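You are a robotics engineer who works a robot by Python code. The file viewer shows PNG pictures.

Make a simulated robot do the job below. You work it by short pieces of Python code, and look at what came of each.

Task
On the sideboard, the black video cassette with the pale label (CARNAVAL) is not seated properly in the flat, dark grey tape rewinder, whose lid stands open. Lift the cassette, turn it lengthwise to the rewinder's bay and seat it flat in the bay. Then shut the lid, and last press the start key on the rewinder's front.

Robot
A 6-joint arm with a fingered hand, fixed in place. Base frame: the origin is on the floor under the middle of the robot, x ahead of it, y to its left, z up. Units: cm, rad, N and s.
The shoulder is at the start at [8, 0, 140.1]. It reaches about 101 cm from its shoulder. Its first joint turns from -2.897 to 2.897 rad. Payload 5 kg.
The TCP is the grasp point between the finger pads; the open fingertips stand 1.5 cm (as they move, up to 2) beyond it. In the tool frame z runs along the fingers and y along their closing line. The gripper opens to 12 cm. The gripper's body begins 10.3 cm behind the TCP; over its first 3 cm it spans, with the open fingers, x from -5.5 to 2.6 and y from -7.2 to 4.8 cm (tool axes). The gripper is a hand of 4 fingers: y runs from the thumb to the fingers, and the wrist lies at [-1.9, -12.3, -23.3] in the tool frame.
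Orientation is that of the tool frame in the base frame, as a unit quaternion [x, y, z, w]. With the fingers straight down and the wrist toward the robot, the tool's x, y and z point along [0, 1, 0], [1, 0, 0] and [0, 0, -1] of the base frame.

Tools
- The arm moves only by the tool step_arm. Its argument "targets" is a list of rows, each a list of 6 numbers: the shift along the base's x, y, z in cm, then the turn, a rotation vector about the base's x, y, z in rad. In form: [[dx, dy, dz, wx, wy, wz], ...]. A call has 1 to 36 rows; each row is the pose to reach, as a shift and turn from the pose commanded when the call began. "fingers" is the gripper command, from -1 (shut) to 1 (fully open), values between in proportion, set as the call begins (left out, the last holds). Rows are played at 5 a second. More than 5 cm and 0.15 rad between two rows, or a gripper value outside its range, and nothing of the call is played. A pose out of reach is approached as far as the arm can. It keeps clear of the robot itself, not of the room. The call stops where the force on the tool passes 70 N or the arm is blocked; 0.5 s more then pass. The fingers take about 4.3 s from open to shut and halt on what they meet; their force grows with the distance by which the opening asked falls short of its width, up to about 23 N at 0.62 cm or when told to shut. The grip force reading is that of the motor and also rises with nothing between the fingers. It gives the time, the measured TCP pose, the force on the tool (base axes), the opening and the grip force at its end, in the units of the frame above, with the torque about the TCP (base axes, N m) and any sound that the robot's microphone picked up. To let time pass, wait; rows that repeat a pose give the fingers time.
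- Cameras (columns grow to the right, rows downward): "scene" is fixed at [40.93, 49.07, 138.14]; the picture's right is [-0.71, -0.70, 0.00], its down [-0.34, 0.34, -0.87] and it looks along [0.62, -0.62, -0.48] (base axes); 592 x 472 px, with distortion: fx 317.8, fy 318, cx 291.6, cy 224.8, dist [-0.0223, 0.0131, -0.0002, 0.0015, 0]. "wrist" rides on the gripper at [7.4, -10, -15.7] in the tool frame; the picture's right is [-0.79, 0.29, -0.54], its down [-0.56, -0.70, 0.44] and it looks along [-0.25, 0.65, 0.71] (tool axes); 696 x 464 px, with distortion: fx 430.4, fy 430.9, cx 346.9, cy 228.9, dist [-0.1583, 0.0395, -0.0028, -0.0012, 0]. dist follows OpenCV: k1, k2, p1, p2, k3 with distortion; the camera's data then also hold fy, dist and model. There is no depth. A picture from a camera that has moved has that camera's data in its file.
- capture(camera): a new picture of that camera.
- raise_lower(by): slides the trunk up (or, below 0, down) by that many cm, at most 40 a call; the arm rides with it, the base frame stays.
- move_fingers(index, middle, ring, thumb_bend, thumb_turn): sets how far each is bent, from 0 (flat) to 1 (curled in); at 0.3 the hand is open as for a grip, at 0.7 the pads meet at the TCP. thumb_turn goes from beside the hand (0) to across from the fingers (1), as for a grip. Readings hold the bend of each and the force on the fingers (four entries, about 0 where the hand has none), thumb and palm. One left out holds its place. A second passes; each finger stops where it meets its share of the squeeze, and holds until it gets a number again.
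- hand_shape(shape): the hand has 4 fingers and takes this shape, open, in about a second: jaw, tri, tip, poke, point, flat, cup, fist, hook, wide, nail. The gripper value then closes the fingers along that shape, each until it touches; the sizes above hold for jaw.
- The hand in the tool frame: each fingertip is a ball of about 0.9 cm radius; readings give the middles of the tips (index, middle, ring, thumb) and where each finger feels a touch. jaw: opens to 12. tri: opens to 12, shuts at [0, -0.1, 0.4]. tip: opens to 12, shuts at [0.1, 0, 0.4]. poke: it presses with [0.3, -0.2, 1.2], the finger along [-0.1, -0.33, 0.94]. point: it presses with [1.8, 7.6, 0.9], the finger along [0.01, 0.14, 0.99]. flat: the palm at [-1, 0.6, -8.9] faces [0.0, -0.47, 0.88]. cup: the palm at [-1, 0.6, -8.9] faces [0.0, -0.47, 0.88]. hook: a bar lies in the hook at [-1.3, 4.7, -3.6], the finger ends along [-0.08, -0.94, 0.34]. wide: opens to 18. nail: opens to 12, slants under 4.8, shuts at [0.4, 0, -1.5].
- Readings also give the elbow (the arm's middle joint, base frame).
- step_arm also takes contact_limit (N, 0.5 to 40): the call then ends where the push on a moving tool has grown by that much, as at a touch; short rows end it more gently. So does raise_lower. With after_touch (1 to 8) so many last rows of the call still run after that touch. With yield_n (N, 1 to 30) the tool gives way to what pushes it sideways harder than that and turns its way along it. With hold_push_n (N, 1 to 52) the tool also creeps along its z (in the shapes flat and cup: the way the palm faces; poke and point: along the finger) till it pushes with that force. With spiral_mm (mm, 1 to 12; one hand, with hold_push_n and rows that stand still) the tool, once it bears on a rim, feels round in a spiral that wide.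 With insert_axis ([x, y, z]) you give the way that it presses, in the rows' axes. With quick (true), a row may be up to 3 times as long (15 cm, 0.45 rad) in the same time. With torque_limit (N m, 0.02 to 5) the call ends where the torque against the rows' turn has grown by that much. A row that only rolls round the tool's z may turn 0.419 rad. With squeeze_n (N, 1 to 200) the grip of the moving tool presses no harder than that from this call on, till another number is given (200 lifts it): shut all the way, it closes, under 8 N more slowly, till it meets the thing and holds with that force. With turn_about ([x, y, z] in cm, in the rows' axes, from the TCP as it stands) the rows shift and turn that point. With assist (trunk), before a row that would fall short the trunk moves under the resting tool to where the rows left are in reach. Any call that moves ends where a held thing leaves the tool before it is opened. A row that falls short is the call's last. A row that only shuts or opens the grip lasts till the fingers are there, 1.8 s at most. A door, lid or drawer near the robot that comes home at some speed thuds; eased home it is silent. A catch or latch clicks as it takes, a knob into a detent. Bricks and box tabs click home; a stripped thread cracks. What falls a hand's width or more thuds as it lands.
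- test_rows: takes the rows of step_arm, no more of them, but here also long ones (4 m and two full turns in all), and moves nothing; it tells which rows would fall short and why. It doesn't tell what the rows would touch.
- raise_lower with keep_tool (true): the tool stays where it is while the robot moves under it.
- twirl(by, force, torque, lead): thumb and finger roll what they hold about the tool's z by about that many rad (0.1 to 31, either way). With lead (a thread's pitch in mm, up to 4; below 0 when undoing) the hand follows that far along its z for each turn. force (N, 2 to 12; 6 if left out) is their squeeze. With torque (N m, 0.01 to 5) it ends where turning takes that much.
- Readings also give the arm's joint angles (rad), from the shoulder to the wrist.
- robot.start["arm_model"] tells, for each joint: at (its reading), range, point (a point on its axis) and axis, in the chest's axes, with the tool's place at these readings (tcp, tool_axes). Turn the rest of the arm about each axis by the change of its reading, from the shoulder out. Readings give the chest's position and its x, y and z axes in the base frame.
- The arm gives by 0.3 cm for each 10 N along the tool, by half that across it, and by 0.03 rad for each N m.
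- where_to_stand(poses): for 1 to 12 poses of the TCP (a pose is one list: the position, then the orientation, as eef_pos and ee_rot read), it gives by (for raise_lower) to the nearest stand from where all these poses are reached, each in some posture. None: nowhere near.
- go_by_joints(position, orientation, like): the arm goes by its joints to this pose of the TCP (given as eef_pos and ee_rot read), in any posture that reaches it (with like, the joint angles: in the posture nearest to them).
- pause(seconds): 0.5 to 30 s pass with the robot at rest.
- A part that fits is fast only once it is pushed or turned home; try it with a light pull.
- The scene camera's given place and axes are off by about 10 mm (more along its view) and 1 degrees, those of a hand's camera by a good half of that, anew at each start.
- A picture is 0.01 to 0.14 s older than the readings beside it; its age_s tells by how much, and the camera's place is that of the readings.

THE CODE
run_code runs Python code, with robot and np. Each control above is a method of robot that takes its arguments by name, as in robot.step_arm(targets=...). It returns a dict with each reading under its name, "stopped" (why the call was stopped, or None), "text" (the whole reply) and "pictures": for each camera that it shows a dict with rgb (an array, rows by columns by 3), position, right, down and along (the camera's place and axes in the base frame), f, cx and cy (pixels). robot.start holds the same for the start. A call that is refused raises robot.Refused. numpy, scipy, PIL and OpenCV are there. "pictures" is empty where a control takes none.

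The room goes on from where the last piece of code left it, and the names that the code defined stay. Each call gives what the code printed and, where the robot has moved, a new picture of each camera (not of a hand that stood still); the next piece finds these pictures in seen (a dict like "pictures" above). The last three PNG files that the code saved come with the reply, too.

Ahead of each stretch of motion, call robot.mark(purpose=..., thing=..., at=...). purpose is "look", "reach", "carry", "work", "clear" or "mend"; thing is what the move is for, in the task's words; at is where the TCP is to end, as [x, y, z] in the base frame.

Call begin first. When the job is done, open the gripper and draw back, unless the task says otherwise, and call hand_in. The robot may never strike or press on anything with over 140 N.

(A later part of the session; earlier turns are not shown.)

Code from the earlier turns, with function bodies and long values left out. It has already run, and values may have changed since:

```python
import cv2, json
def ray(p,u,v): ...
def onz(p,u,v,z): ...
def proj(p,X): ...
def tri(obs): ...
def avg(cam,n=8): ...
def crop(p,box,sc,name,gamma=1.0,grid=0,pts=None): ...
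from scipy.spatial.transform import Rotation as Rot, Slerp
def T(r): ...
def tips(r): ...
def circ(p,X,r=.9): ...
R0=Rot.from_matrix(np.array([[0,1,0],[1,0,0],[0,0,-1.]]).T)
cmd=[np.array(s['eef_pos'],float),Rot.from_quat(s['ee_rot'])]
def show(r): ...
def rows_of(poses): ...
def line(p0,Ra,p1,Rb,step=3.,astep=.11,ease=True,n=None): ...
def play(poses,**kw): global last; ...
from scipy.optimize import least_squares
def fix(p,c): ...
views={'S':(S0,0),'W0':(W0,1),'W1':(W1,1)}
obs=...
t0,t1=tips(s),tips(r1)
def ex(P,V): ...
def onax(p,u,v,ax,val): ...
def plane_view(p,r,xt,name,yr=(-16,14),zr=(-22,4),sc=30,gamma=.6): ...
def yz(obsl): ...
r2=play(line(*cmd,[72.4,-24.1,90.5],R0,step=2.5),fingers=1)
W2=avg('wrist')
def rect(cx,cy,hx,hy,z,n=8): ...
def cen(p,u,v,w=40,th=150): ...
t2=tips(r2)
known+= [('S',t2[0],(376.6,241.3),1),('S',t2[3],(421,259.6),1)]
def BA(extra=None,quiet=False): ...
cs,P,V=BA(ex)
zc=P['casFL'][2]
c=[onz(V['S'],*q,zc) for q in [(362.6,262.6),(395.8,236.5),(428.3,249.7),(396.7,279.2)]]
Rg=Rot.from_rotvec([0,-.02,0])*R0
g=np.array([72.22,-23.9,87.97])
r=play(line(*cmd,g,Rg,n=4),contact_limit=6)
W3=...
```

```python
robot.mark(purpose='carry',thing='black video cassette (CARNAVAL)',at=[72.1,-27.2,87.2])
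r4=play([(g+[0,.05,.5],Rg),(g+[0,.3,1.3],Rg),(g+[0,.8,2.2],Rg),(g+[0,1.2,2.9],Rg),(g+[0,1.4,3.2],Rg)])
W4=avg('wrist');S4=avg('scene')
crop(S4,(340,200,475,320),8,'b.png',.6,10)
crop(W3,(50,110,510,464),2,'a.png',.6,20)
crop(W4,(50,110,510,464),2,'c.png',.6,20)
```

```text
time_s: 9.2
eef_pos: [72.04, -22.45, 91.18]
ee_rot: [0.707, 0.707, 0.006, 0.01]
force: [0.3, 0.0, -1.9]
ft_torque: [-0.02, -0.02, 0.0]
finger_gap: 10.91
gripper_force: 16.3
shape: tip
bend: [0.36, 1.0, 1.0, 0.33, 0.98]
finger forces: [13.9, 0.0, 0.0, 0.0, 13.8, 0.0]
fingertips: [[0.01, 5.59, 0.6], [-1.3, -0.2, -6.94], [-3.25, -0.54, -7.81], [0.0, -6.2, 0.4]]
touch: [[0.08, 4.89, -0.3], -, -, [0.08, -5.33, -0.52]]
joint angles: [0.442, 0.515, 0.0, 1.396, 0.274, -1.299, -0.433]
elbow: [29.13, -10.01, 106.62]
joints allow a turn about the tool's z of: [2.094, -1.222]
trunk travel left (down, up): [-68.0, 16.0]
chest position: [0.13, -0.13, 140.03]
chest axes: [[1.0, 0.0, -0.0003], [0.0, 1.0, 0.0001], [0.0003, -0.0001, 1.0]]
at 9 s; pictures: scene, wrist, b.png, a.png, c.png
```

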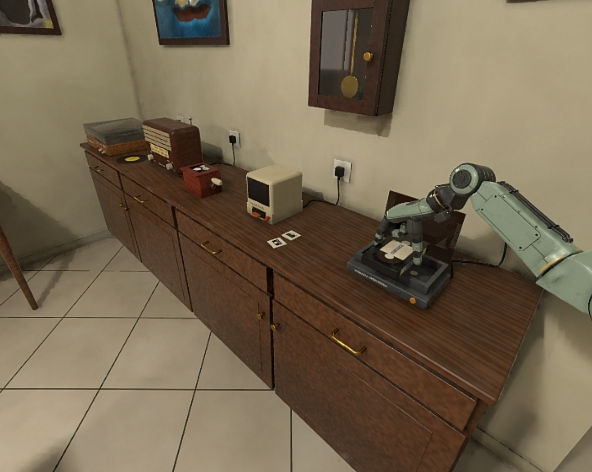

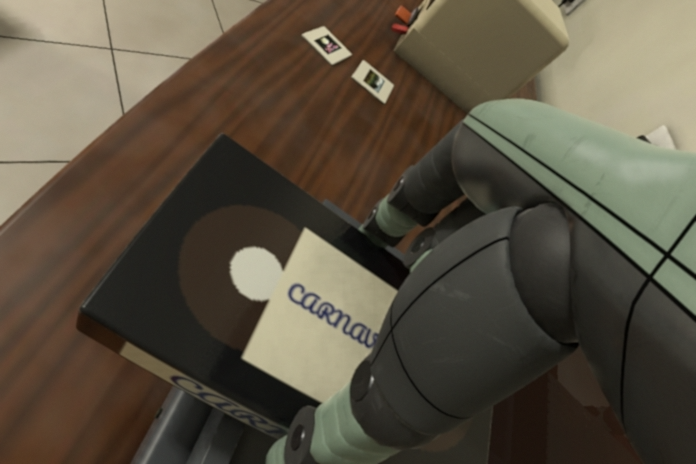

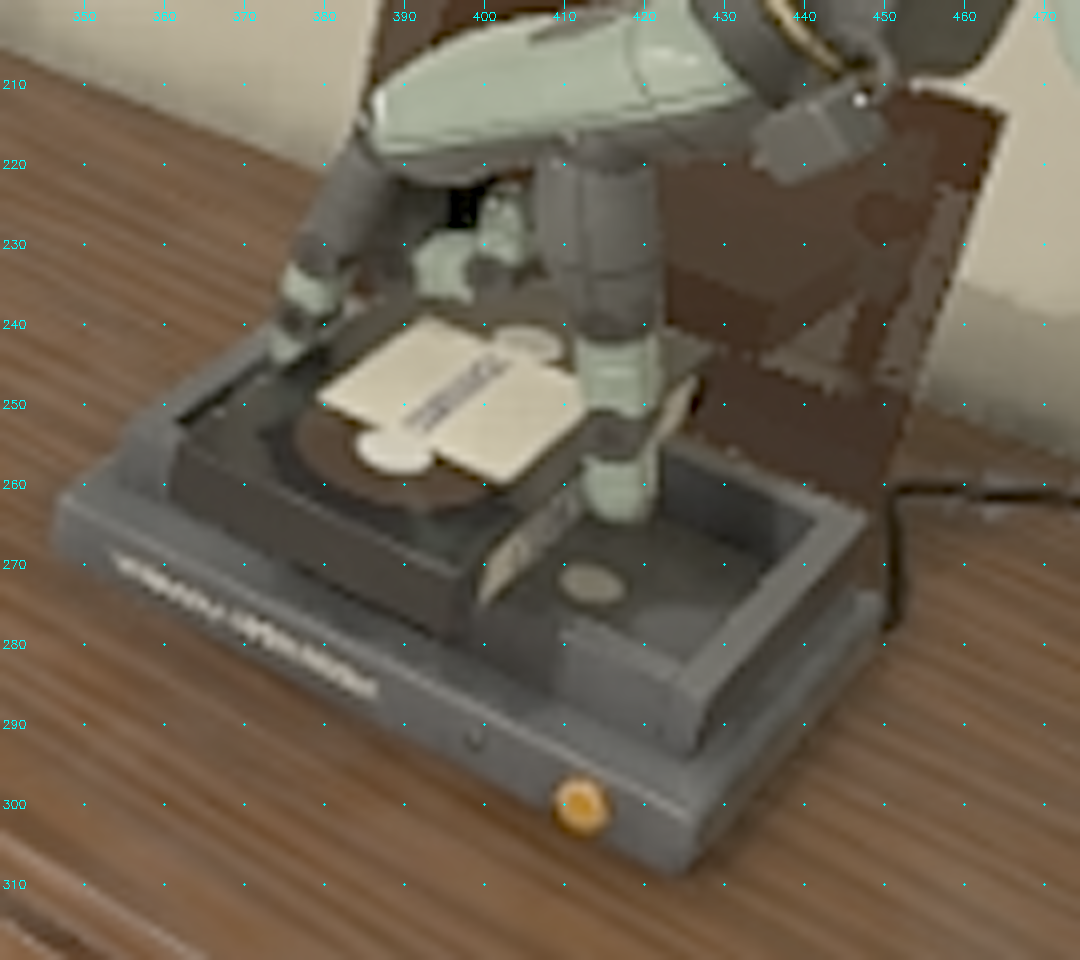

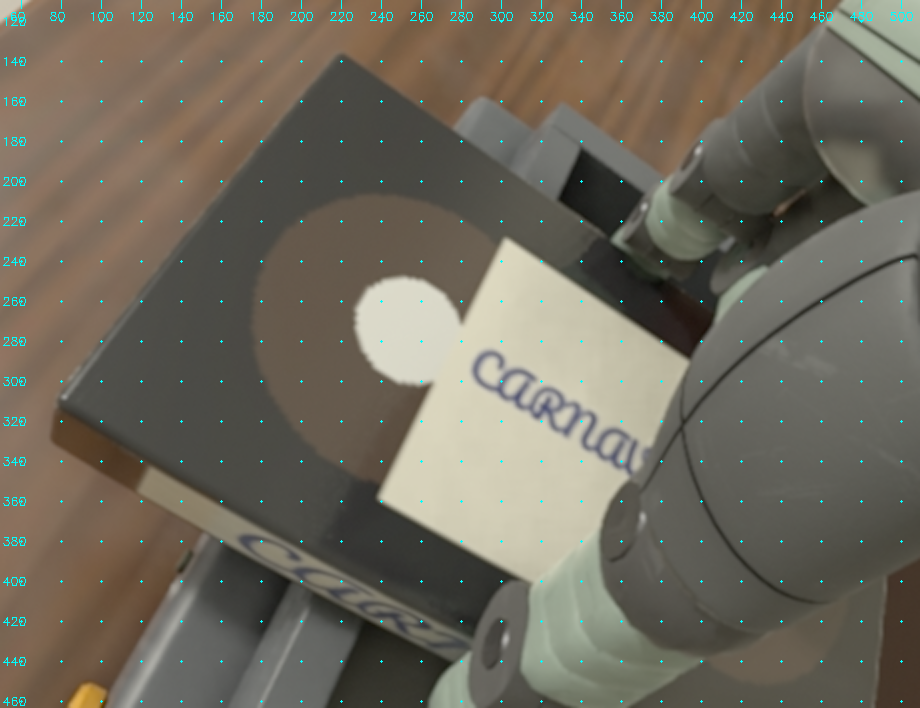

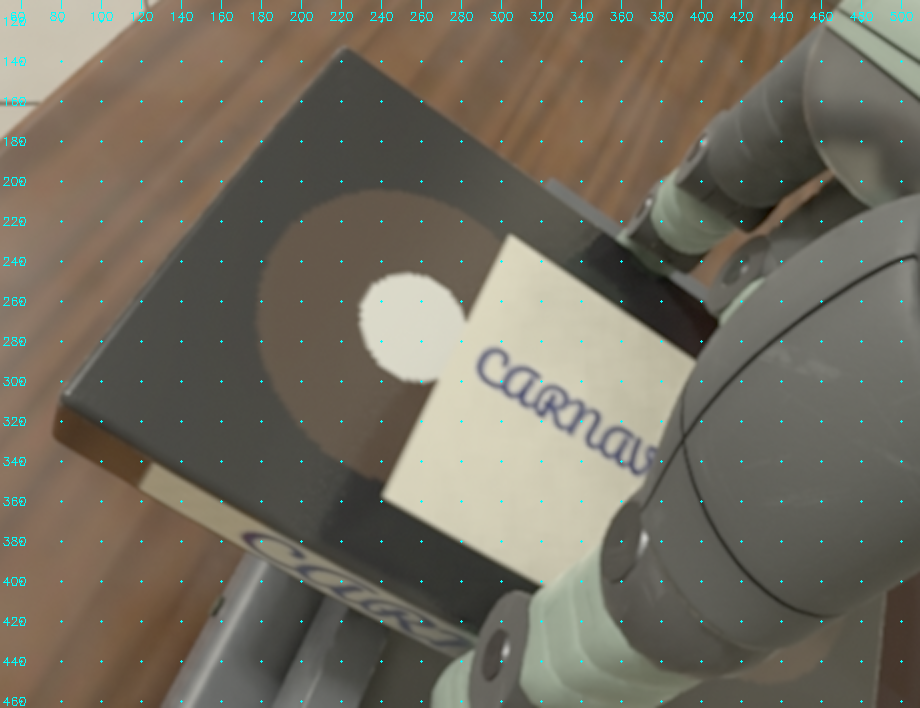

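```python
def Rz(a): return Rot.from_rotvec([0,0,a])
def Rx(a): return Rot.from_rotvec([a,0,0])
def Ry(a): return Rot.from_rotvec([0,a,0])
def sm(t): t=np.clip(t,0,1); return t*t*(3-2*t)
p0=cmd[0].copy();p1=np.array([71.95,-27.1,89.6]);poses=[]
n=22
for i in range(1,n+1):
    t=i/n;a=sm(t/.92)*np.pi/2;b=sm((t-.45)/.55)
    p=p0+(p1-p0)*b;poses.append((p,Rz(-a)*Rg))
    ext=p[1]-(9.35*np.cos(a)+5.15*np.sin(a)); assert ext>-33.5,ext
tr=robot.test_rows(targets=rows_of(poses));print(tr['text'])
if 'every row is in reach' in tr['text']:
    r5=play(poses)
    W5=avg('wrist');S5=avg('scene')
    crop(S5,(340,200,475,320),8,'b.png',.6,10)
    crop(W5,(0,60,560,464),2,'a.png',.55,20)
```

```text
every row is in reach
fingertips at the last pose, as now bent (base frame): [[71.9, -32.7, 89.1], [70.7, -26.8, 96.5], [68.6, -26.5, 97.4], [71.8, -20.8, 89.0]]
time_s: 13.9
eef_pos: [71.75, -27.22, 89.6]
ee_rot: [1.0, 0.003, -0.003, 0.01]
force: [0.5, 0.6, -1.8]
ft_torque: [0.01, 0.0, -0.02]
finger_gap: 10.99
gripper_force: 16.1
shape: tip
bend: [0.36, 1.0, 1.0, 0.32, 0.98]
finger forces: [13.0, 0.0, 0.0, 0.1, 12.7, 0.1]
fingertips: [[0.01, 5.59, 0.6], [-1.3, -0.2, -6.94], [-3.25, -0.54, -7.81], [-0.03, -6.43, 0.41]]
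touch: [[0.15, 4.93, -0.31], -, -, [0.04, -5.44, -0.36]]
joint angles: [0.229, 0.707, 0.0, 1.007, -0.648, -1.545, 1.295]
elbow: [36.43, -6.52, 111.55]
joints allow a turn about the tool's z of: [0.349, -2.443]
trunk travel left (down, up): [-68.0, 16.0]
chest position: [0.13, -0.13, 140.03]
chest axes: [[1.0, 0.0, -0.0003], [0.0, 1.0, 0.0002], [0.0003, -0.0002, 1.0]]
at 14 s; pictures: scene, wrist, b.png, a.png
```

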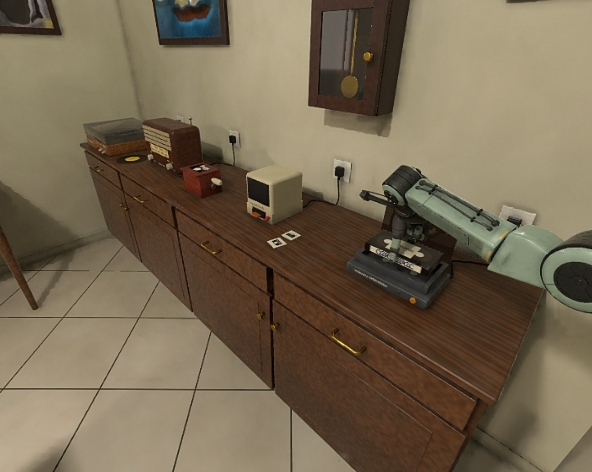

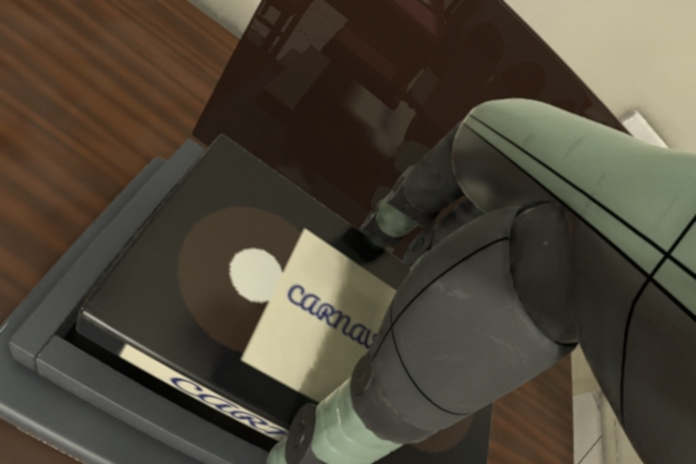

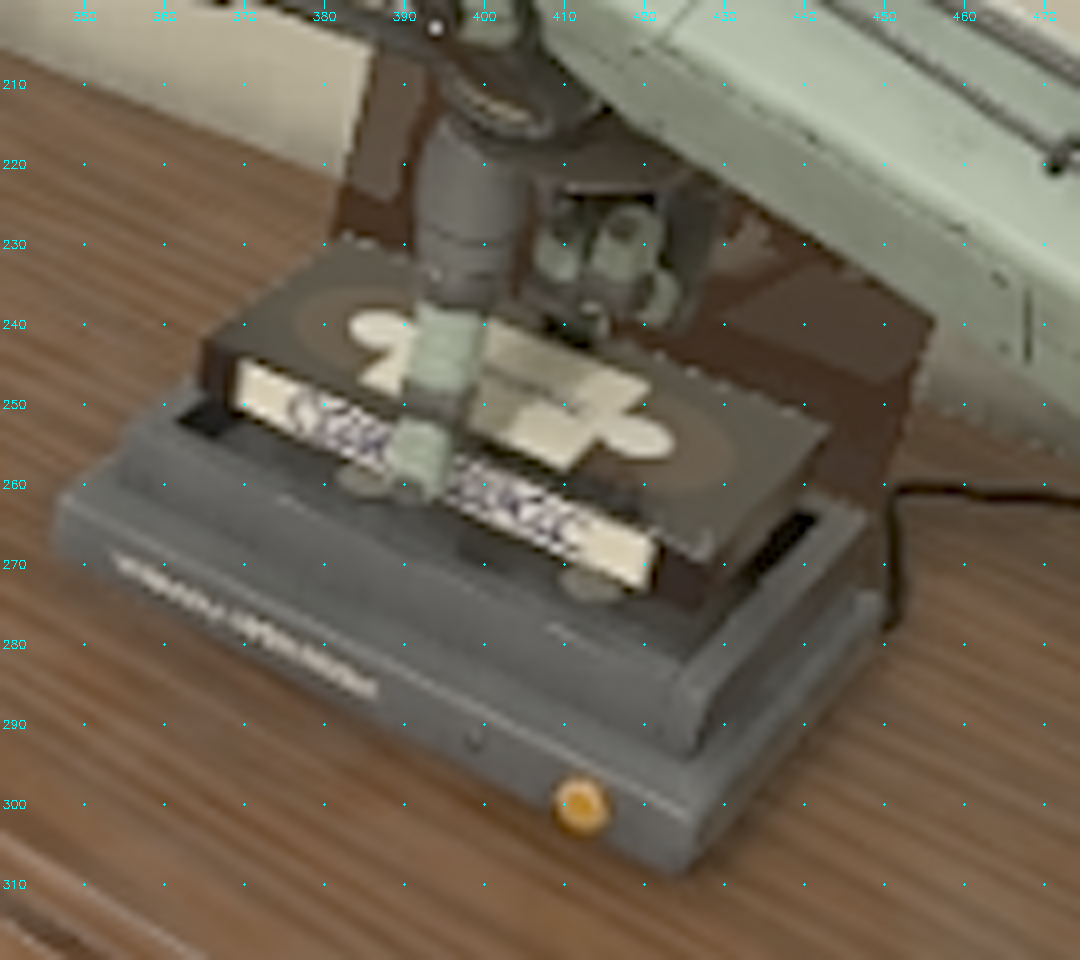

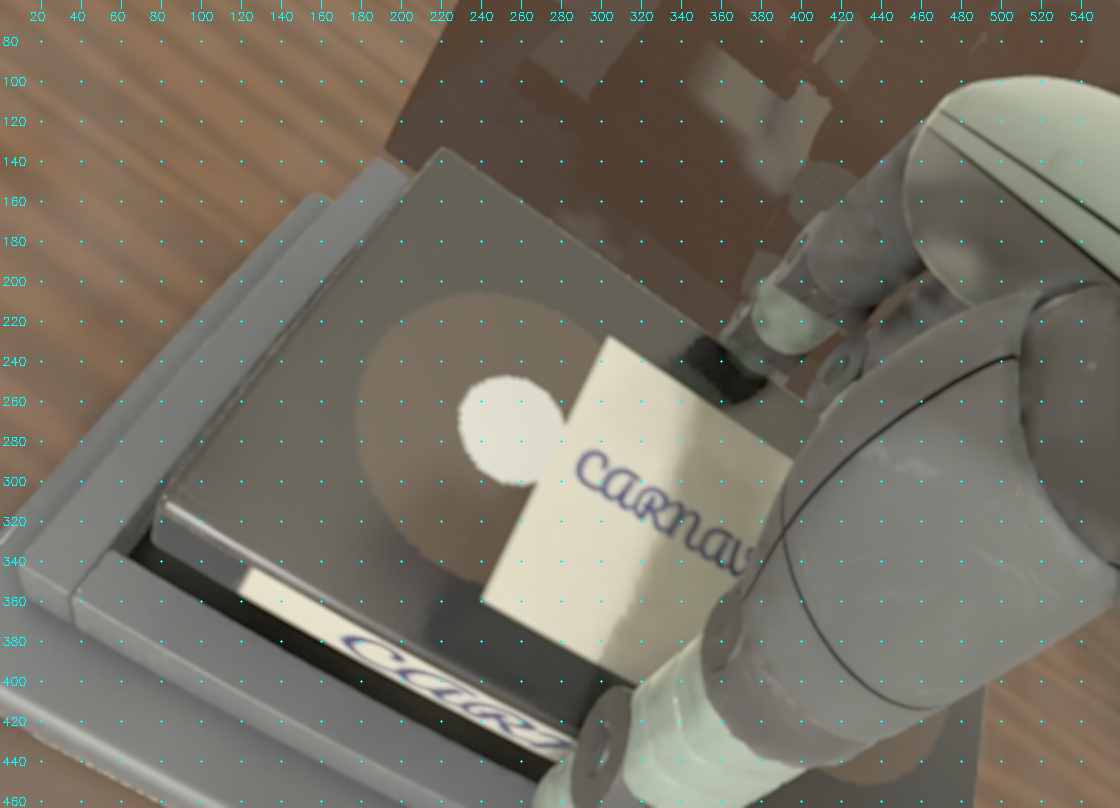

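```python
crop(W5,(0,280,150,400),7,'a.png',.5,10)
crop(W5,(140,110,320,250),6,'b.png',.5,10)
crop(S5,(350,222,452,295),11,'c.png',.55,5)
```

```text
at 14 s; pictures: a.png, b.png, c.png
```

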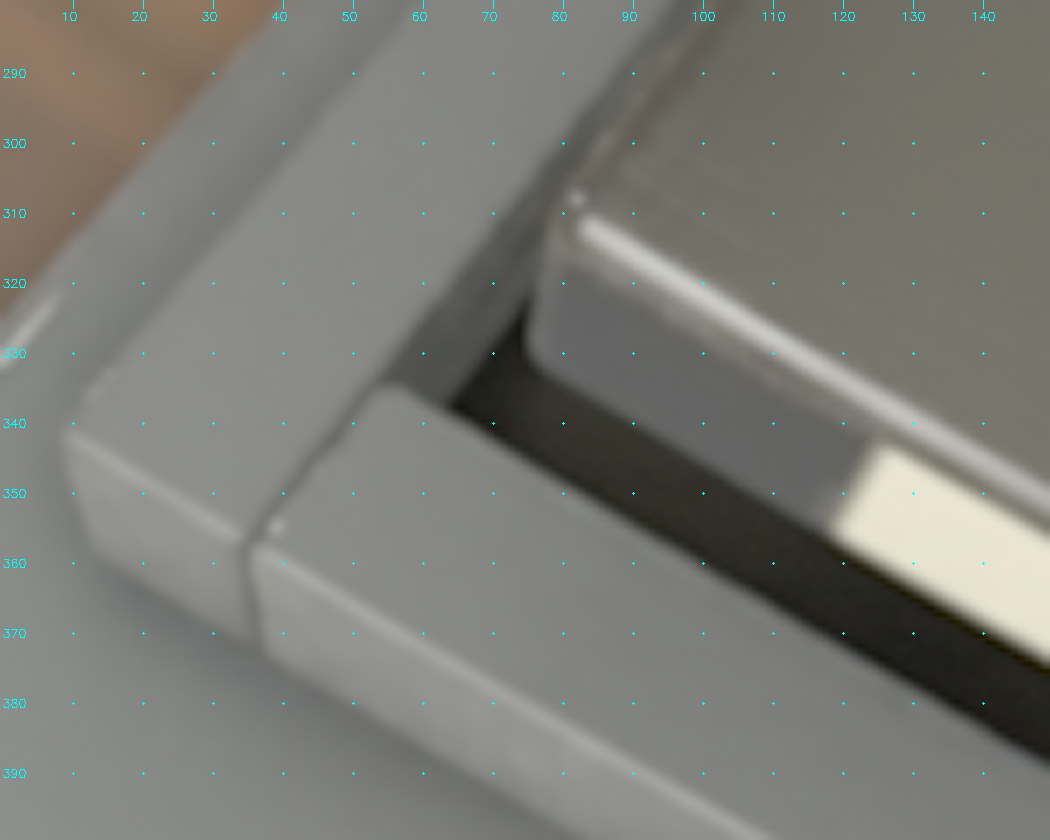

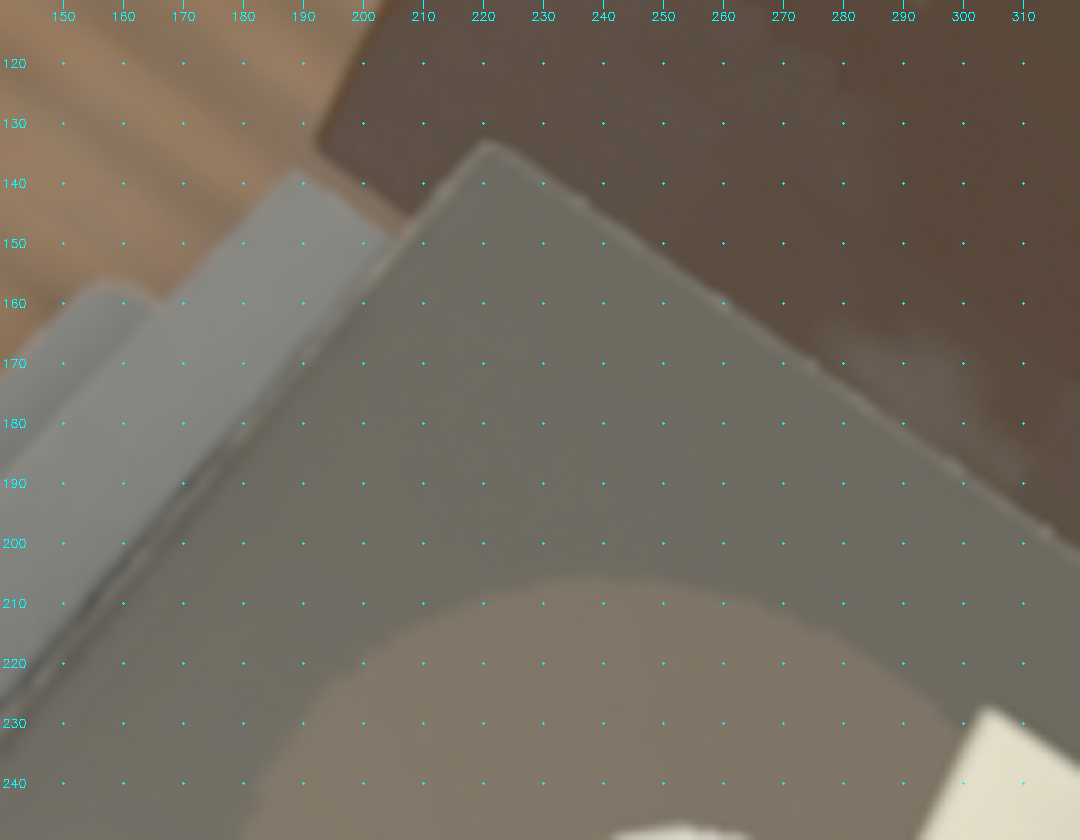

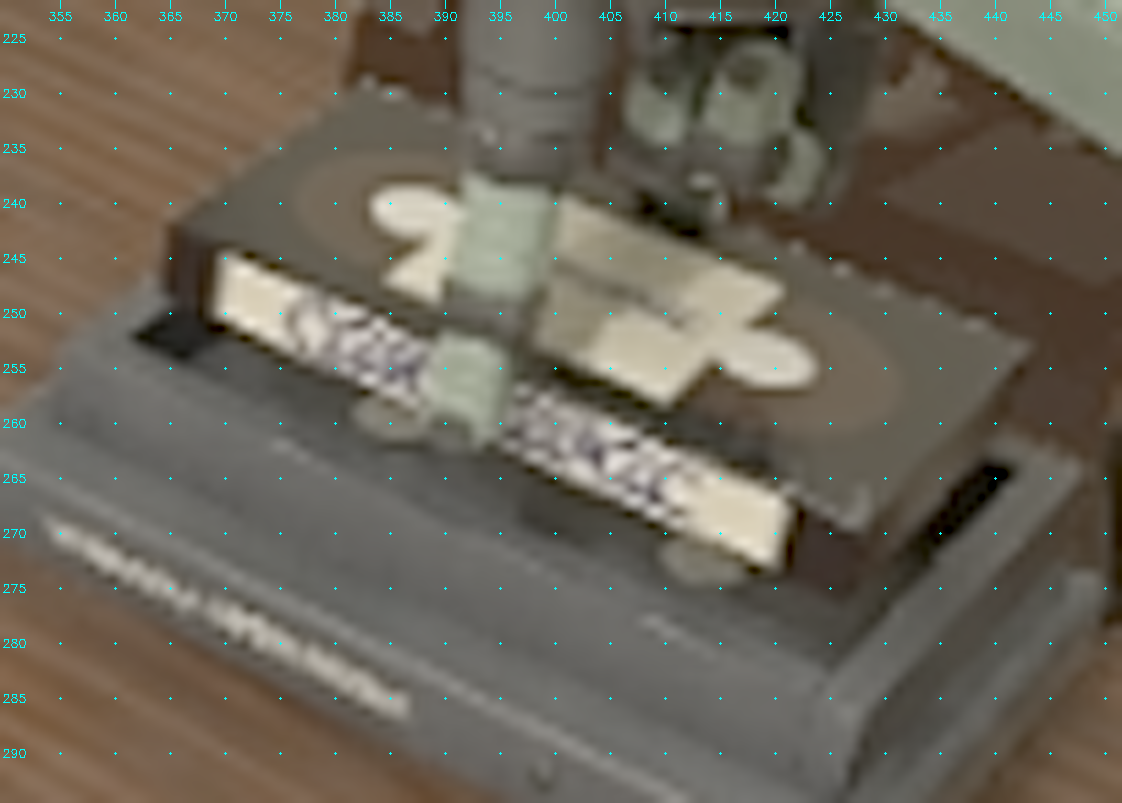

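```python
views['W5']=(W5,1)
obs['inFL']['W5']=(53.7,333);obs['rimFL']['W5']=(8.3,341)
obs['rimBL']={'S':(379.5,235.2),'W5':(188.7,136.8)}
obs['c5FL']={'S':(364.8,242),'W5':(79,310.5)}
obs['c5BL']={'S':(382.7,228.4),'W5':(220.7,131.8)}
obs['c5lab']={'S':(384.2,247),'W5':(240.3,358.3)}
obs['c5hub']={'S':(387.6,240.5),'W5':(256.3,274.3)}
def ex2(P,V): return np.r_[ex(P,V),(P['rimBL'][2]-P['rimFL'][2])/.1]
cs,P,V=BA(ex2)
zr=P['inFL'][2];z5=(P['c5FL'][2]+P['c5BL'][2])/2
print('front inner edge',[onz(V['W5'],*q,zr).round(2) for q in [(53.7,333),(149,389),(269,451)]])
print('cas edges',[onz(V['W5'],*q,z5).round(2) for q in [(79,310.5),(149,351.5),(220.7,131.8),(319,201.5),(406,268),(493,405),(487,460)]])
c=[onz(V['S'],*q,z5) for q in [(364.8,242),(382.7,228.4),(443.5,252.8),(427.5,269.5)]];print(np.round(c,2).tolist(),np.mean(c,0))
c=[onz(V['S'],*q,zr) for q in [(361.2,252.2),(380.3,238.5),(441.7,264.5),(424.3,283)]];print(np.round(c,2).tolist(),np.mean(c,0))
c=[onz(V['S'],*q,zr) for q in [(354.5,253.8),(379.5,235.2),(448,264.2),(426.7,287)]];print(np.round(c,2).tolist(),np.mean(c,0))
print('lid bottom',onax(V['W5'],191.5,133.7,0,P['rimBL'][0]).round(2),onax(V['W5'],228,60,0,P['rimBL'][0]).round(2))
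```

```text
cost 18.404852771441416 170 [[-0.757 -0.561  0.251 -0.     0.01  -0.008]
 [ 0.384 -0.048  0.453  0.005 -0.008  0.002]]
s1 [110.13 -13.63  80.24] [0.26 0.22 0.25]
s2 [110.13 -20.65  80.26] [0.26 0.22 0.25]
s1a [113.45 -11.8   80.09] [0.32 0.24 0.3 ]
s1c [107.03 -15.54  80.2 ] [0.28 0.22 0.28]
k1 [109.31  -3.8   53.23] [0.5  0.33 0.66]
k2 [101.64  -3.78  53.43] [0.43 0.31 0.63]
lidL [ 83.29 -35.95 101.28] [0.31 0.6  0.39]
labFL [ 75.14 -20.21  88.3 ] [0.09 0.07 0.16]
labBL [ 75.22 -27.95  88.32] [0.11 0.12 0.18]
labFR [ 68.21 -20.24  88.29] [0.07 0.07 0.17]
hubF [ 71.59 -19.3   88.39] [0.09 0.07 0.19]
casFL [ 77.05 -14.74  88.1 ] [0.1  0.09 0.15]
casFR [ 66.85 -14.78  88.09] [0.08 0.08 0.15]
inFL [ 81.97 -21.68  85.67] [0.09 0.08 0.16]
rimFL [ 83.15 -20.49  85.65] [0.1  0.09 0.17]
rimBL [ 83.27 -34.45  85.67] [0.12 0.17 0.19]
c5FL [ 81.17 -21.82  89.65] [0.09 0.1  0.21]
c5BL [ 81.4  -32.02  90.02] [0.12 0.31 0.31]
c5lab [ 75.6  -23.28  89.88] [0.07 0.09 0.19]
c5hub [ 76.61 -26.6   90.09] [0.07 0.13 0.21]
front inner edge [array([ 81.98, -21.67,  85.67]), array([ 77.56, -21.7 ,  85.67]), array([ 71.58, -21.79,  85.67])]
cas edges [array([ 81.15, -21.76,  89.84]), array([ 78.51, -21.83,  89.84]), array([ 81.44, -32.19,  89.84]), array([ 75.62, -32.29,  89.84]), array([ 69.77, -32.09,  89.84]), array([ 62.33, -27.67,  89.84]), array([ 62.34, -24.71,  89.84])]
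[[81.02, -21.55, 89.84], [81.55, -32.39, 89.84], [62.57, -32.34, 89.84], [62.4, -21.74, 89.84]] [ 71.88567031 -27.00672906  89.83643458]
[[81.94, -21.95, 85.67], [82.06, -32.99, 85.67], [62.32, -32.99, 85.67], [62.24, -21.56, 85.67]] [ 72.13890436 -27.37264937  85.66654733]
[[82.86, -19.82, 85.67], [83.33, -34.63, 85.67], [61.11, -34.42, 85.67], [61.09, -20.45, 85.67]] [ 72.0980115  -27.32941549  85.66654733]
lid bottom [ 83.27 -34.72  85.71] [ 83.27 -34.88  91.44]
at 14 s; pictures: none, as the robot has not moved
```

```python
Rp=Rz(-.006)*cmd[1];p0=cmd[0].copy()
pe=np.array([p0[0]+.25,p0[1]-.22,87.15])
robot.mark(purpose='carry',thing='black video cassette (CARNAVAL)',at=pe.tolist())
poses=[(np.array([p0[0]+.15,p0[1]-.13,89.25]),Rp)]+[(np.array([pe[0],pe[1],z]),Rp) for z in (88.8,88.35,87.95,87.6,87.35,87.15)]
r6=play(poses,contact_limit=4)
W6=avg('wrist');S6=avg('scene')
crop(S6,(340,200,475,320),8,'b.png',.6,10)
crop(W6,(0,60,560,464),2,'a.png',.55,20)
```

```text
time_s: 15.6
eef_pos: [72.21, -27.39, 87.28]
ee_rot: [1.0, -0.002, -0.002, 0.009]
force: [0.6, -1.2, 0.6]
ft_torque: [0.1, 0.03, 0.02]
finger_gap: 10.98
gripper_force: 15.4
shape: tip
bend: [0.37, 1.0, 1.0, 0.32, 0.98]
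finger forces: [13.5, 0.1, 0.0, 0.0, 15.4, 0.0]
fingertips: [[-0.02, 5.63, 0.71], [-1.3, -0.2, -6.94], [-3.25, -0.54, -7.81], [-0.04, -6.33, 0.33]]
touch: [[0.15, 4.95, -0.26], -, -, [0.05, -5.5, -0.23]]
joint angles: [0.23, 0.724, 0.0, 0.904, -0.649, -1.48, 1.353]
elbow: [37.14, -6.79, 111.98]
joints allow a turn about the tool's z of: [0.349, -2.443]
trunk travel left (down, up): [-68.0, 16.0]
chest position: [0.11, -0.13, 140.03]
chest axes: [[1.0, 0.0, -0.0001], [0.0, 1.0, 0.0001], [0.0001, -0.0001, 1.0]]
at 16 s; pictures: scene, wrist, b.png, a.png
```

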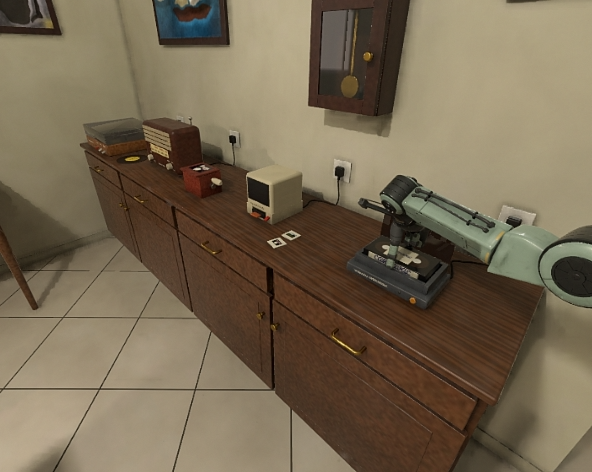

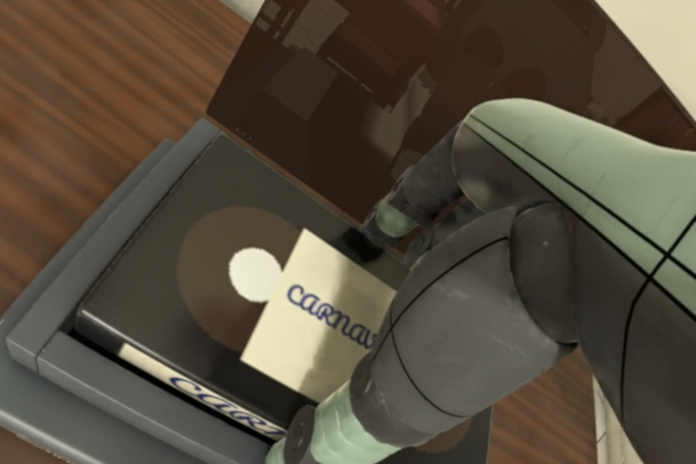

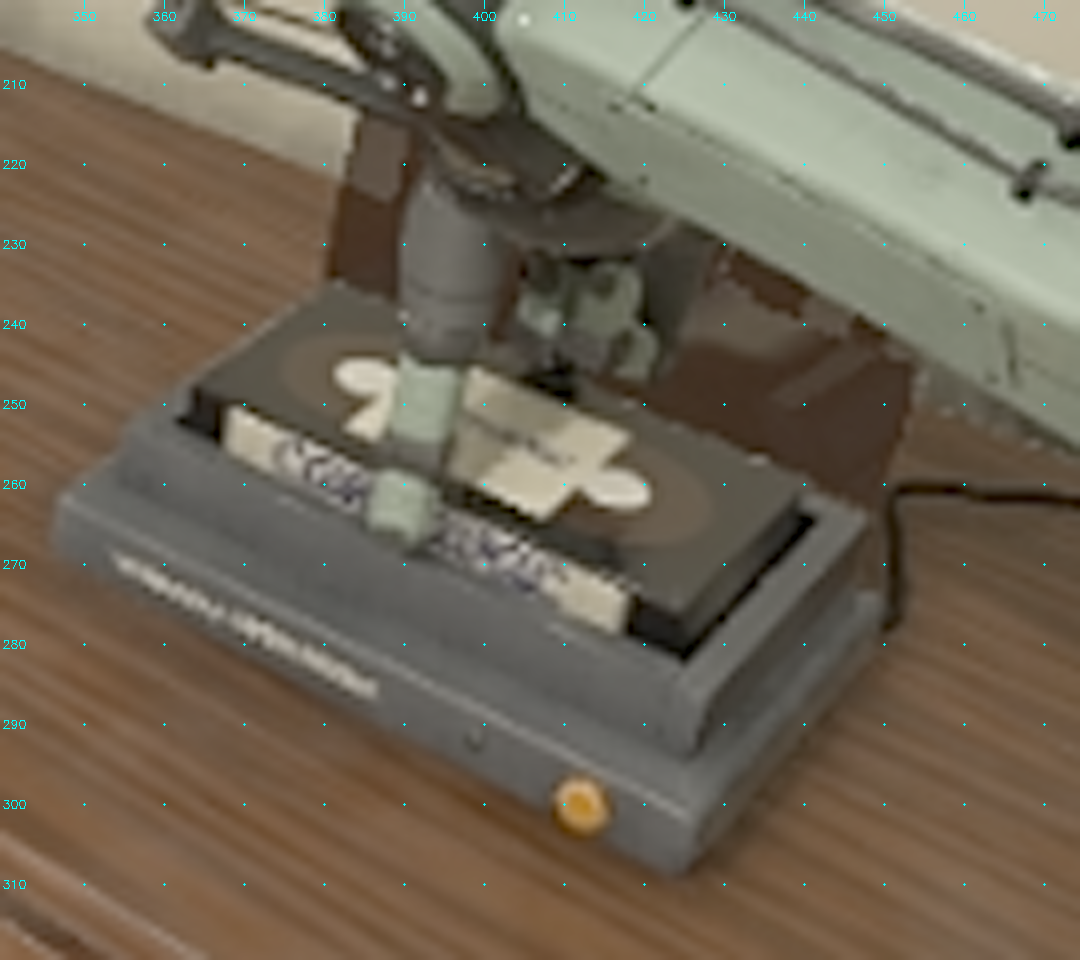

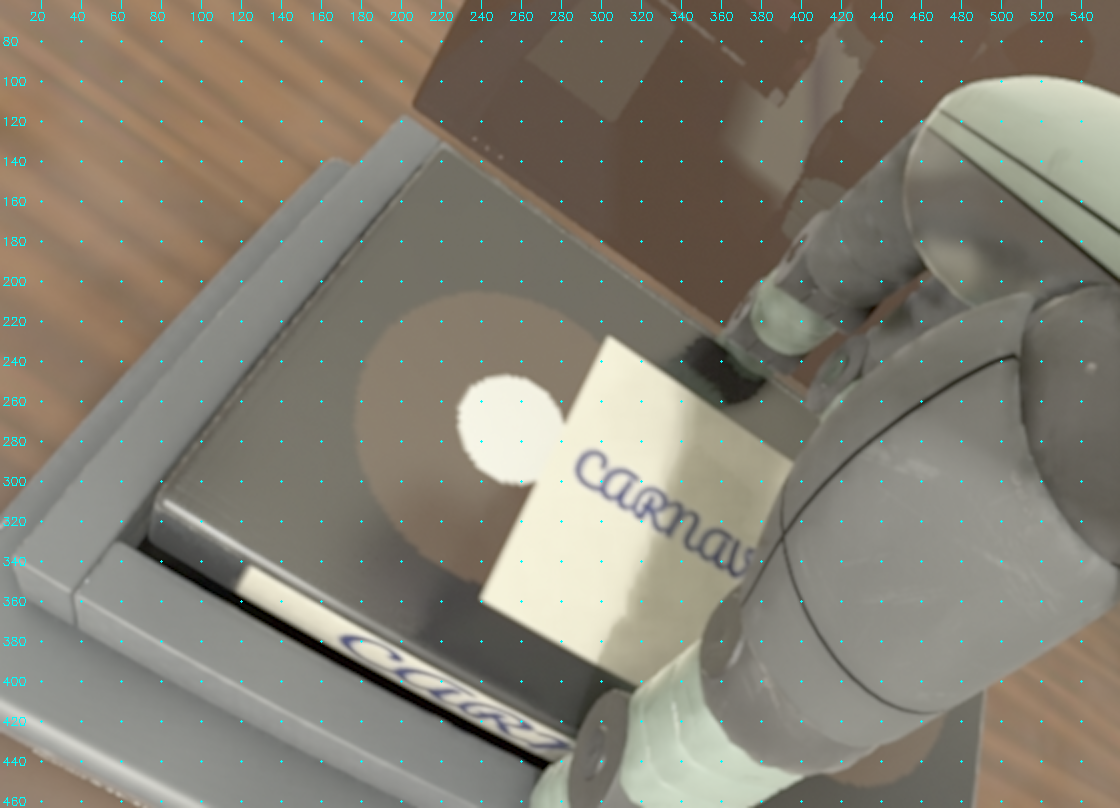

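```python
p0=cmd[0].copy();Rp=cmd[1]
robot.mark(purpose='clear',thing='black video cassette (CARNAVAL)',at=[p0[0],-26.9,95])
poses=[(p0+[0,.05,.05],Rp),(p0+[0,.1,.1],Rp),(p0+[0,.15,.15],Rp),(p0+[0,.2,.2],Rp)]+line(p0+[0,.2,.2],Rp,[p0[0],-26.9,95],Rp,n=6)
r7=play(poses,fingers=1)
W7=avg('wrist');S7=avg('scene')
crop(S7,(340,200,475,320),8,'b.png',.6,10)
crop(W7,(0,0,696,464),2,'a.png',.55,20)
```

```text
time_s: 22.9
eef_pos: [72.01, -26.92, 94.95]
ee_rot: [1.0, -0.002, -0.002, 0.01]
force: [0.1, -0.8, -0.2]
ft_torque: [0.02, -0.03, 0.01]
finger_gap: 10.98
gripper_force: 0.0
shape: tip
bend: [0.31, 0.93, 0.96, 0.33, 0.97]
finger forces: [0.0, 0.1, 0.0, 0.1, 0.0, 0.0]
fingertips: [[0.16, 6.67, 0.43], [-1.22, -0.51, -5.63], [-3.34, -0.84, -6.61], [0.01, -6.93, 0.22]]
joint angles: [0.223, 0.73, 0.0, 1.122, -0.653, -1.66, 1.223]
elbow: [37.54, -6.86, 112.35]
joints allow a turn about the tool's z of: [0.524, -2.618]
trunk travel left (down, up): [-68.0, 16.0]
chest position: [0.12, -0.11, 140.03]
chest axes: [[1.0, -0.0001, -0.0001], [0.0001, 1.0, 0.0], [0.0001, 0.0, 1.0]]
at 32 s; pictures: scene, wrist, b.png, a.png
```

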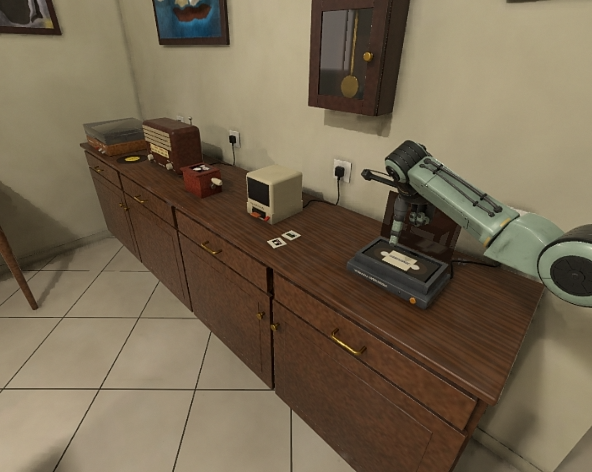

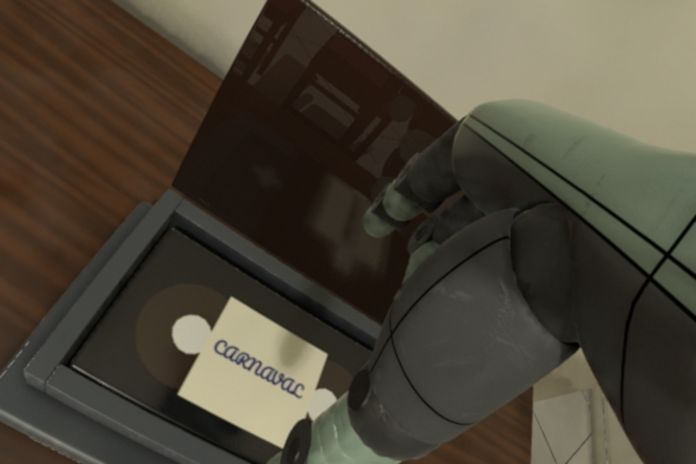

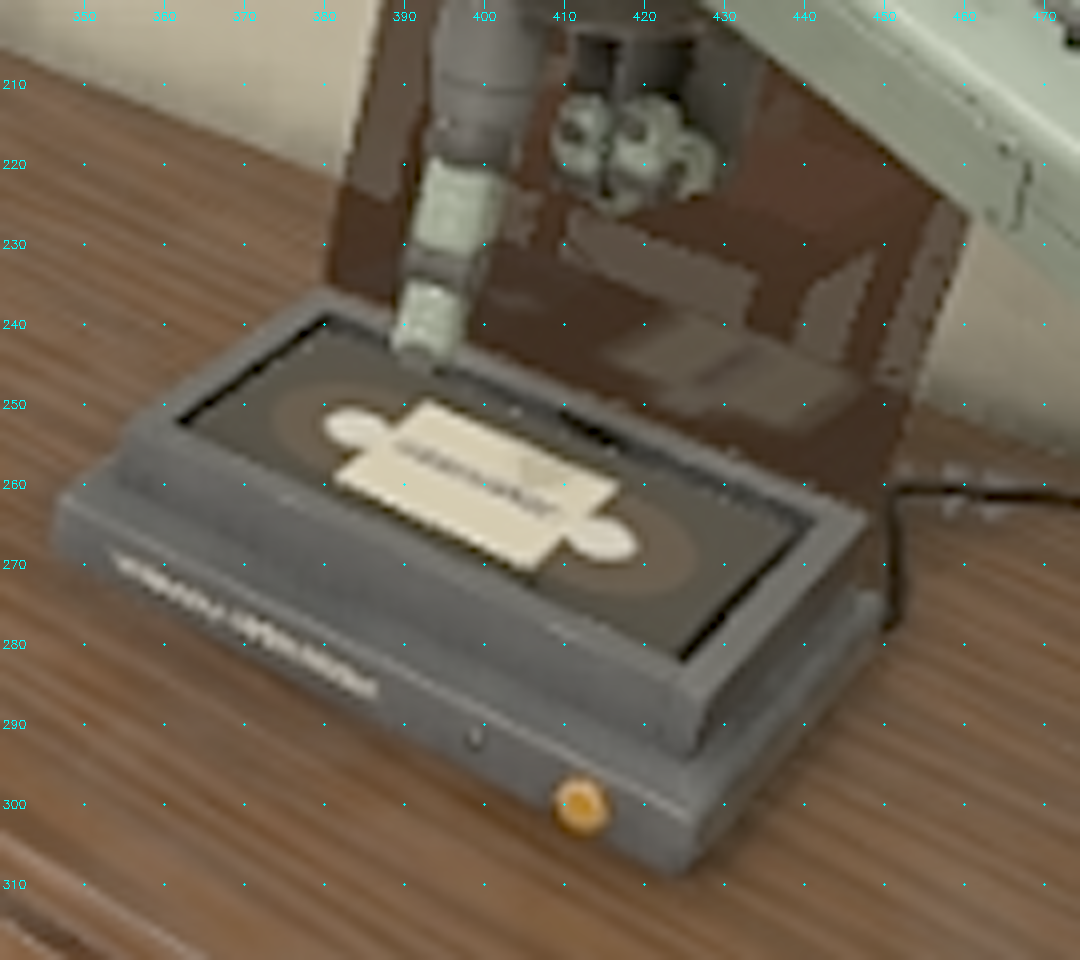

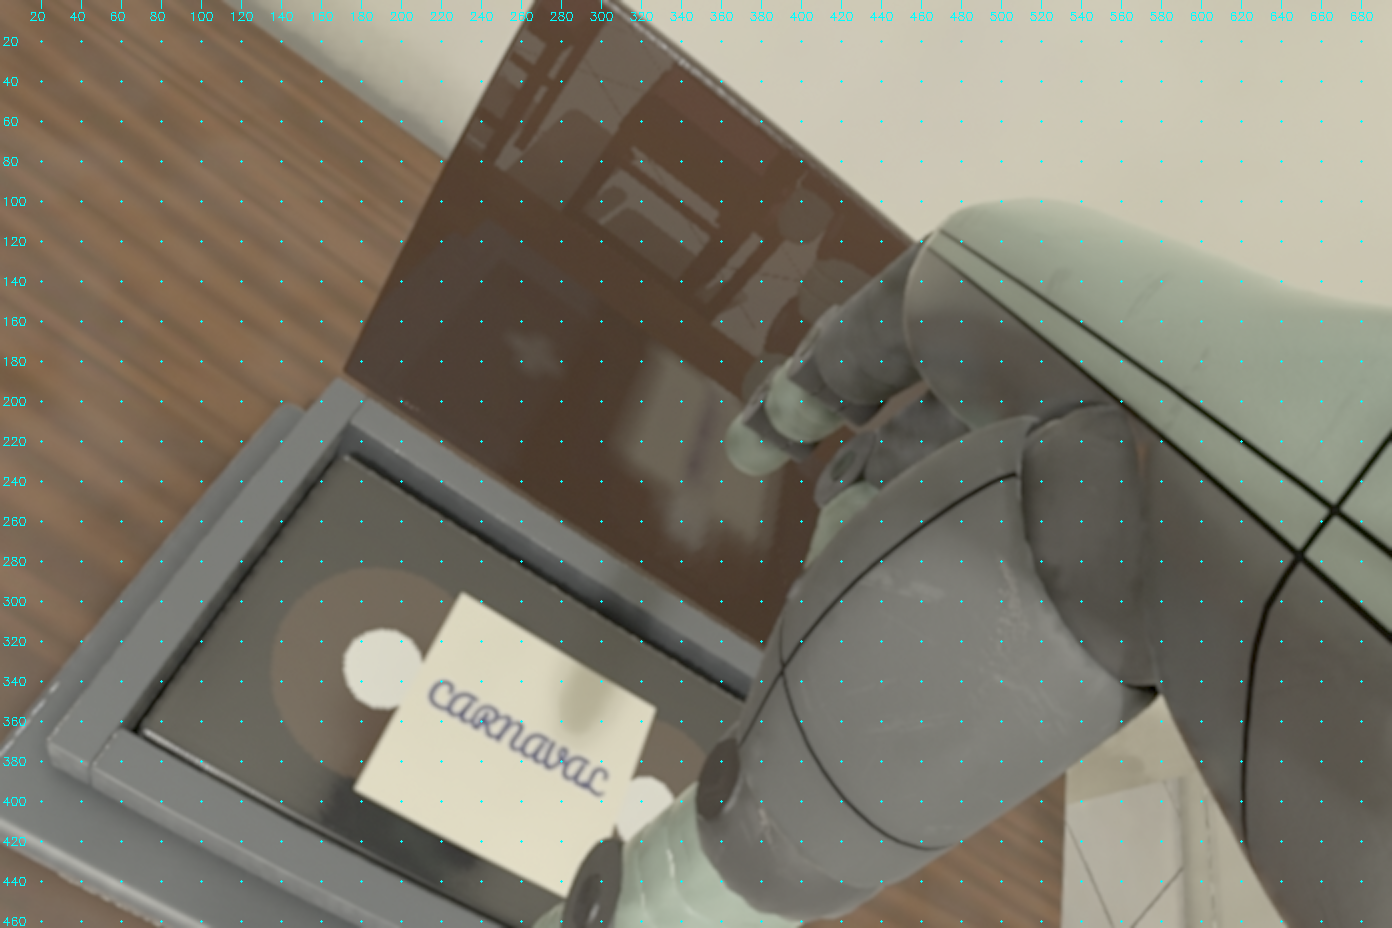

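```python
views['W7']=(W7,1)
obs['inFL']['W7']=(59.5,362.8);obs['rimFL']['W7']=(22.5,370.5);obs['rimBL']['W7']=(169,187.3)
obs['inBL']={'S':(380.3,238.5),'W7':(172,212)}
obs['l7FL']={'S':(381.2,259.3),'W7':(176,394)}
obs['l7BL']={'S':(393,249.3),'W7':(230.3,295)}
obs['l7BR']={'S':(416.8,260),'W7':(327.8,353.3)}
cs,P,V=BA(ex2)
print('top back edge',yz([(V['S'],389.3,189.7),(V['S'],465.3,213.5),(V['W1'],577,355),(V['W1'],578,460),(V['W0'],517.5,424),(V['W7'],306,0),(V['W7'],457,121)]))
print('left edge',[onax(V['W7'],*q,0,83.27).round(2) for q in [(171,185),(222,80),(268,0)]])
print('bottom corner',tri([(V['W7'],171,185),(V['W5'],191.5,133.7)]))
R1=Rz(-np.pi/2)*R0
def Rb(b): return Rx(-np.radians(b))*R1
print(Rb(30).apply([0,0,1]))
for bs in ([0,10,20,30,30],[0,15,30,40,40],[0,20,35,45,45]):
    ps=[([72,-36,104],Rb(0)),([72,-36,100],Rb(bs[0])),([72,-28,98],Rb(bs[1])),([72,-23,93],Rb(bs[2])),([72,-20,86],Rb(bs[3])),([63,-15,82],Rb(bs[4]))]
    print(bs,robot.test_rows(targets=rows_of(ps))['text'])
crop(W7,(250,0,400,100),7,'a.png',.5,10)
```

```text
cost 21.034002629015433 198 [[-0.765 -0.55   0.24   0.     0.01  -0.006]
 [ 0.36  -0.043  0.455  0.006 -0.008  0.004]]
s1 [110.14 -13.61  80.3 ] [0.25 0.22 0.24]
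s2 [110.13 -20.62  80.32] [0.26 0.22 0.24]
s1a [113.47 -11.78  80.15] [0.31 0.24 0.29]
s1c [107.04 -15.52  80.25] [0.28 0.22 0.28]
k1 [109.34  -3.76  53.32] [0.49 0.33 0.65]
k2 [101.67  -3.73  53.52] [0.42 0.3  0.62]
lidL [ 83.23 -35.81 101.34] [0.31 0.58 0.38]
labFL [ 75.14 -20.17  88.32] [0.09 0.07 0.16]
labBL [ 75.21 -27.89  88.34] [0.1  0.11 0.17]
labFR [ 68.22 -20.19  88.3 ] [0.06 0.07 0.17]
hubF [ 71.59 -19.26  88.41] [0.08 0.07 0.19]
casFL [ 77.06 -14.7   88.12] [0.1  0.09 0.15]
casFR [ 66.86 -14.74  88.11] [0.07 0.08 0.15]
inFL [ 81.94 -21.63  85.72] [0.08 0.08 0.16]
rimFL [ 83.13 -20.45  85.7 ] [0.09 0.08 0.16]
rimBL [ 83.23 -34.36  85.73] [0.11 0.15 0.18]
c5FL [ 81.16 -21.78  89.69] [0.08 0.09 0.21]
c5BL [ 81.38 -31.93  90.07] [0.11 0.3  0.3 ]
c5lab [ 75.6  -23.23  89.9 ] [0.07 0.09 0.19]
c5hub [ 76.61 -26.53  90.12] [0.07 0.13 0.21]
inBL [ 82.03 -32.87  85.73] [0.11 0.21 0.29]
l7FL [ 75.98 -23.23  85.45] [0.08 0.08 0.21]
l7BL [ 76.04 -30.1   85.68] [0.08 0.14 0.24]
l7BR [ 68.37 -30.17  85.6 ] [0.09 0.12 0.21]
top back edge (array([-35.97, 101.28]), array([ 0.01,  0.05, -0.08, -0.03,  0.06,  0.04, -0.05]))
left edge [array([ 83.27, -34.89,  85.33]), array([ 83.27, -35.28,  95.14]), array([ 83.27, -36.25,  99.93])]
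bottom corner (array([ 83.16, -34.34,  86.09]), [0.01, 0.01])
[ 0.        -0.5       -0.8660254]
[0, 10, 20, 30, 30] every row is in reach
fingertips at the last pose, as now bent (base frame): [[63.0, -21.1, 85.1], [61.7, -11.8, 86.6], [59.6, -11.0, 87.3], [62.9, -9.2, 78.3]]
[0, 15, 30, 40, 40] would fall short: row 5 (row 5: the arm is stretched; short by 1.2 cm and 0.035 rad; another posture of the arm reaches the last pose; with assist the robot looks for a place from which the rows are in reach)
fingertips at the last pose, as now bent (base frame): [[63.0, -20.4, 86.1], [61.7, -11.0, 85.9], [59.6, -10.2, 86.5], [62.9, -9.9, 77.4]]
[0, 20, 35, 45, 45] would fall short: row 5, 6 (row 5: the arm is stretched; short by 2.8 cm and 0.07 rad; another posture of the arm reaches the last pose; with assist the robot looks for a place from which the rows are in reach)
fingertips at the last pose, as now bent (base frame): [[63.0, -20.0, 86.6], [61.7, -10.7, 85.6], [59.6, -9.8, 86.1], [62.9, -10.3, 76.9]]
at 35 s; pictures: scene, wrist, a.png
```

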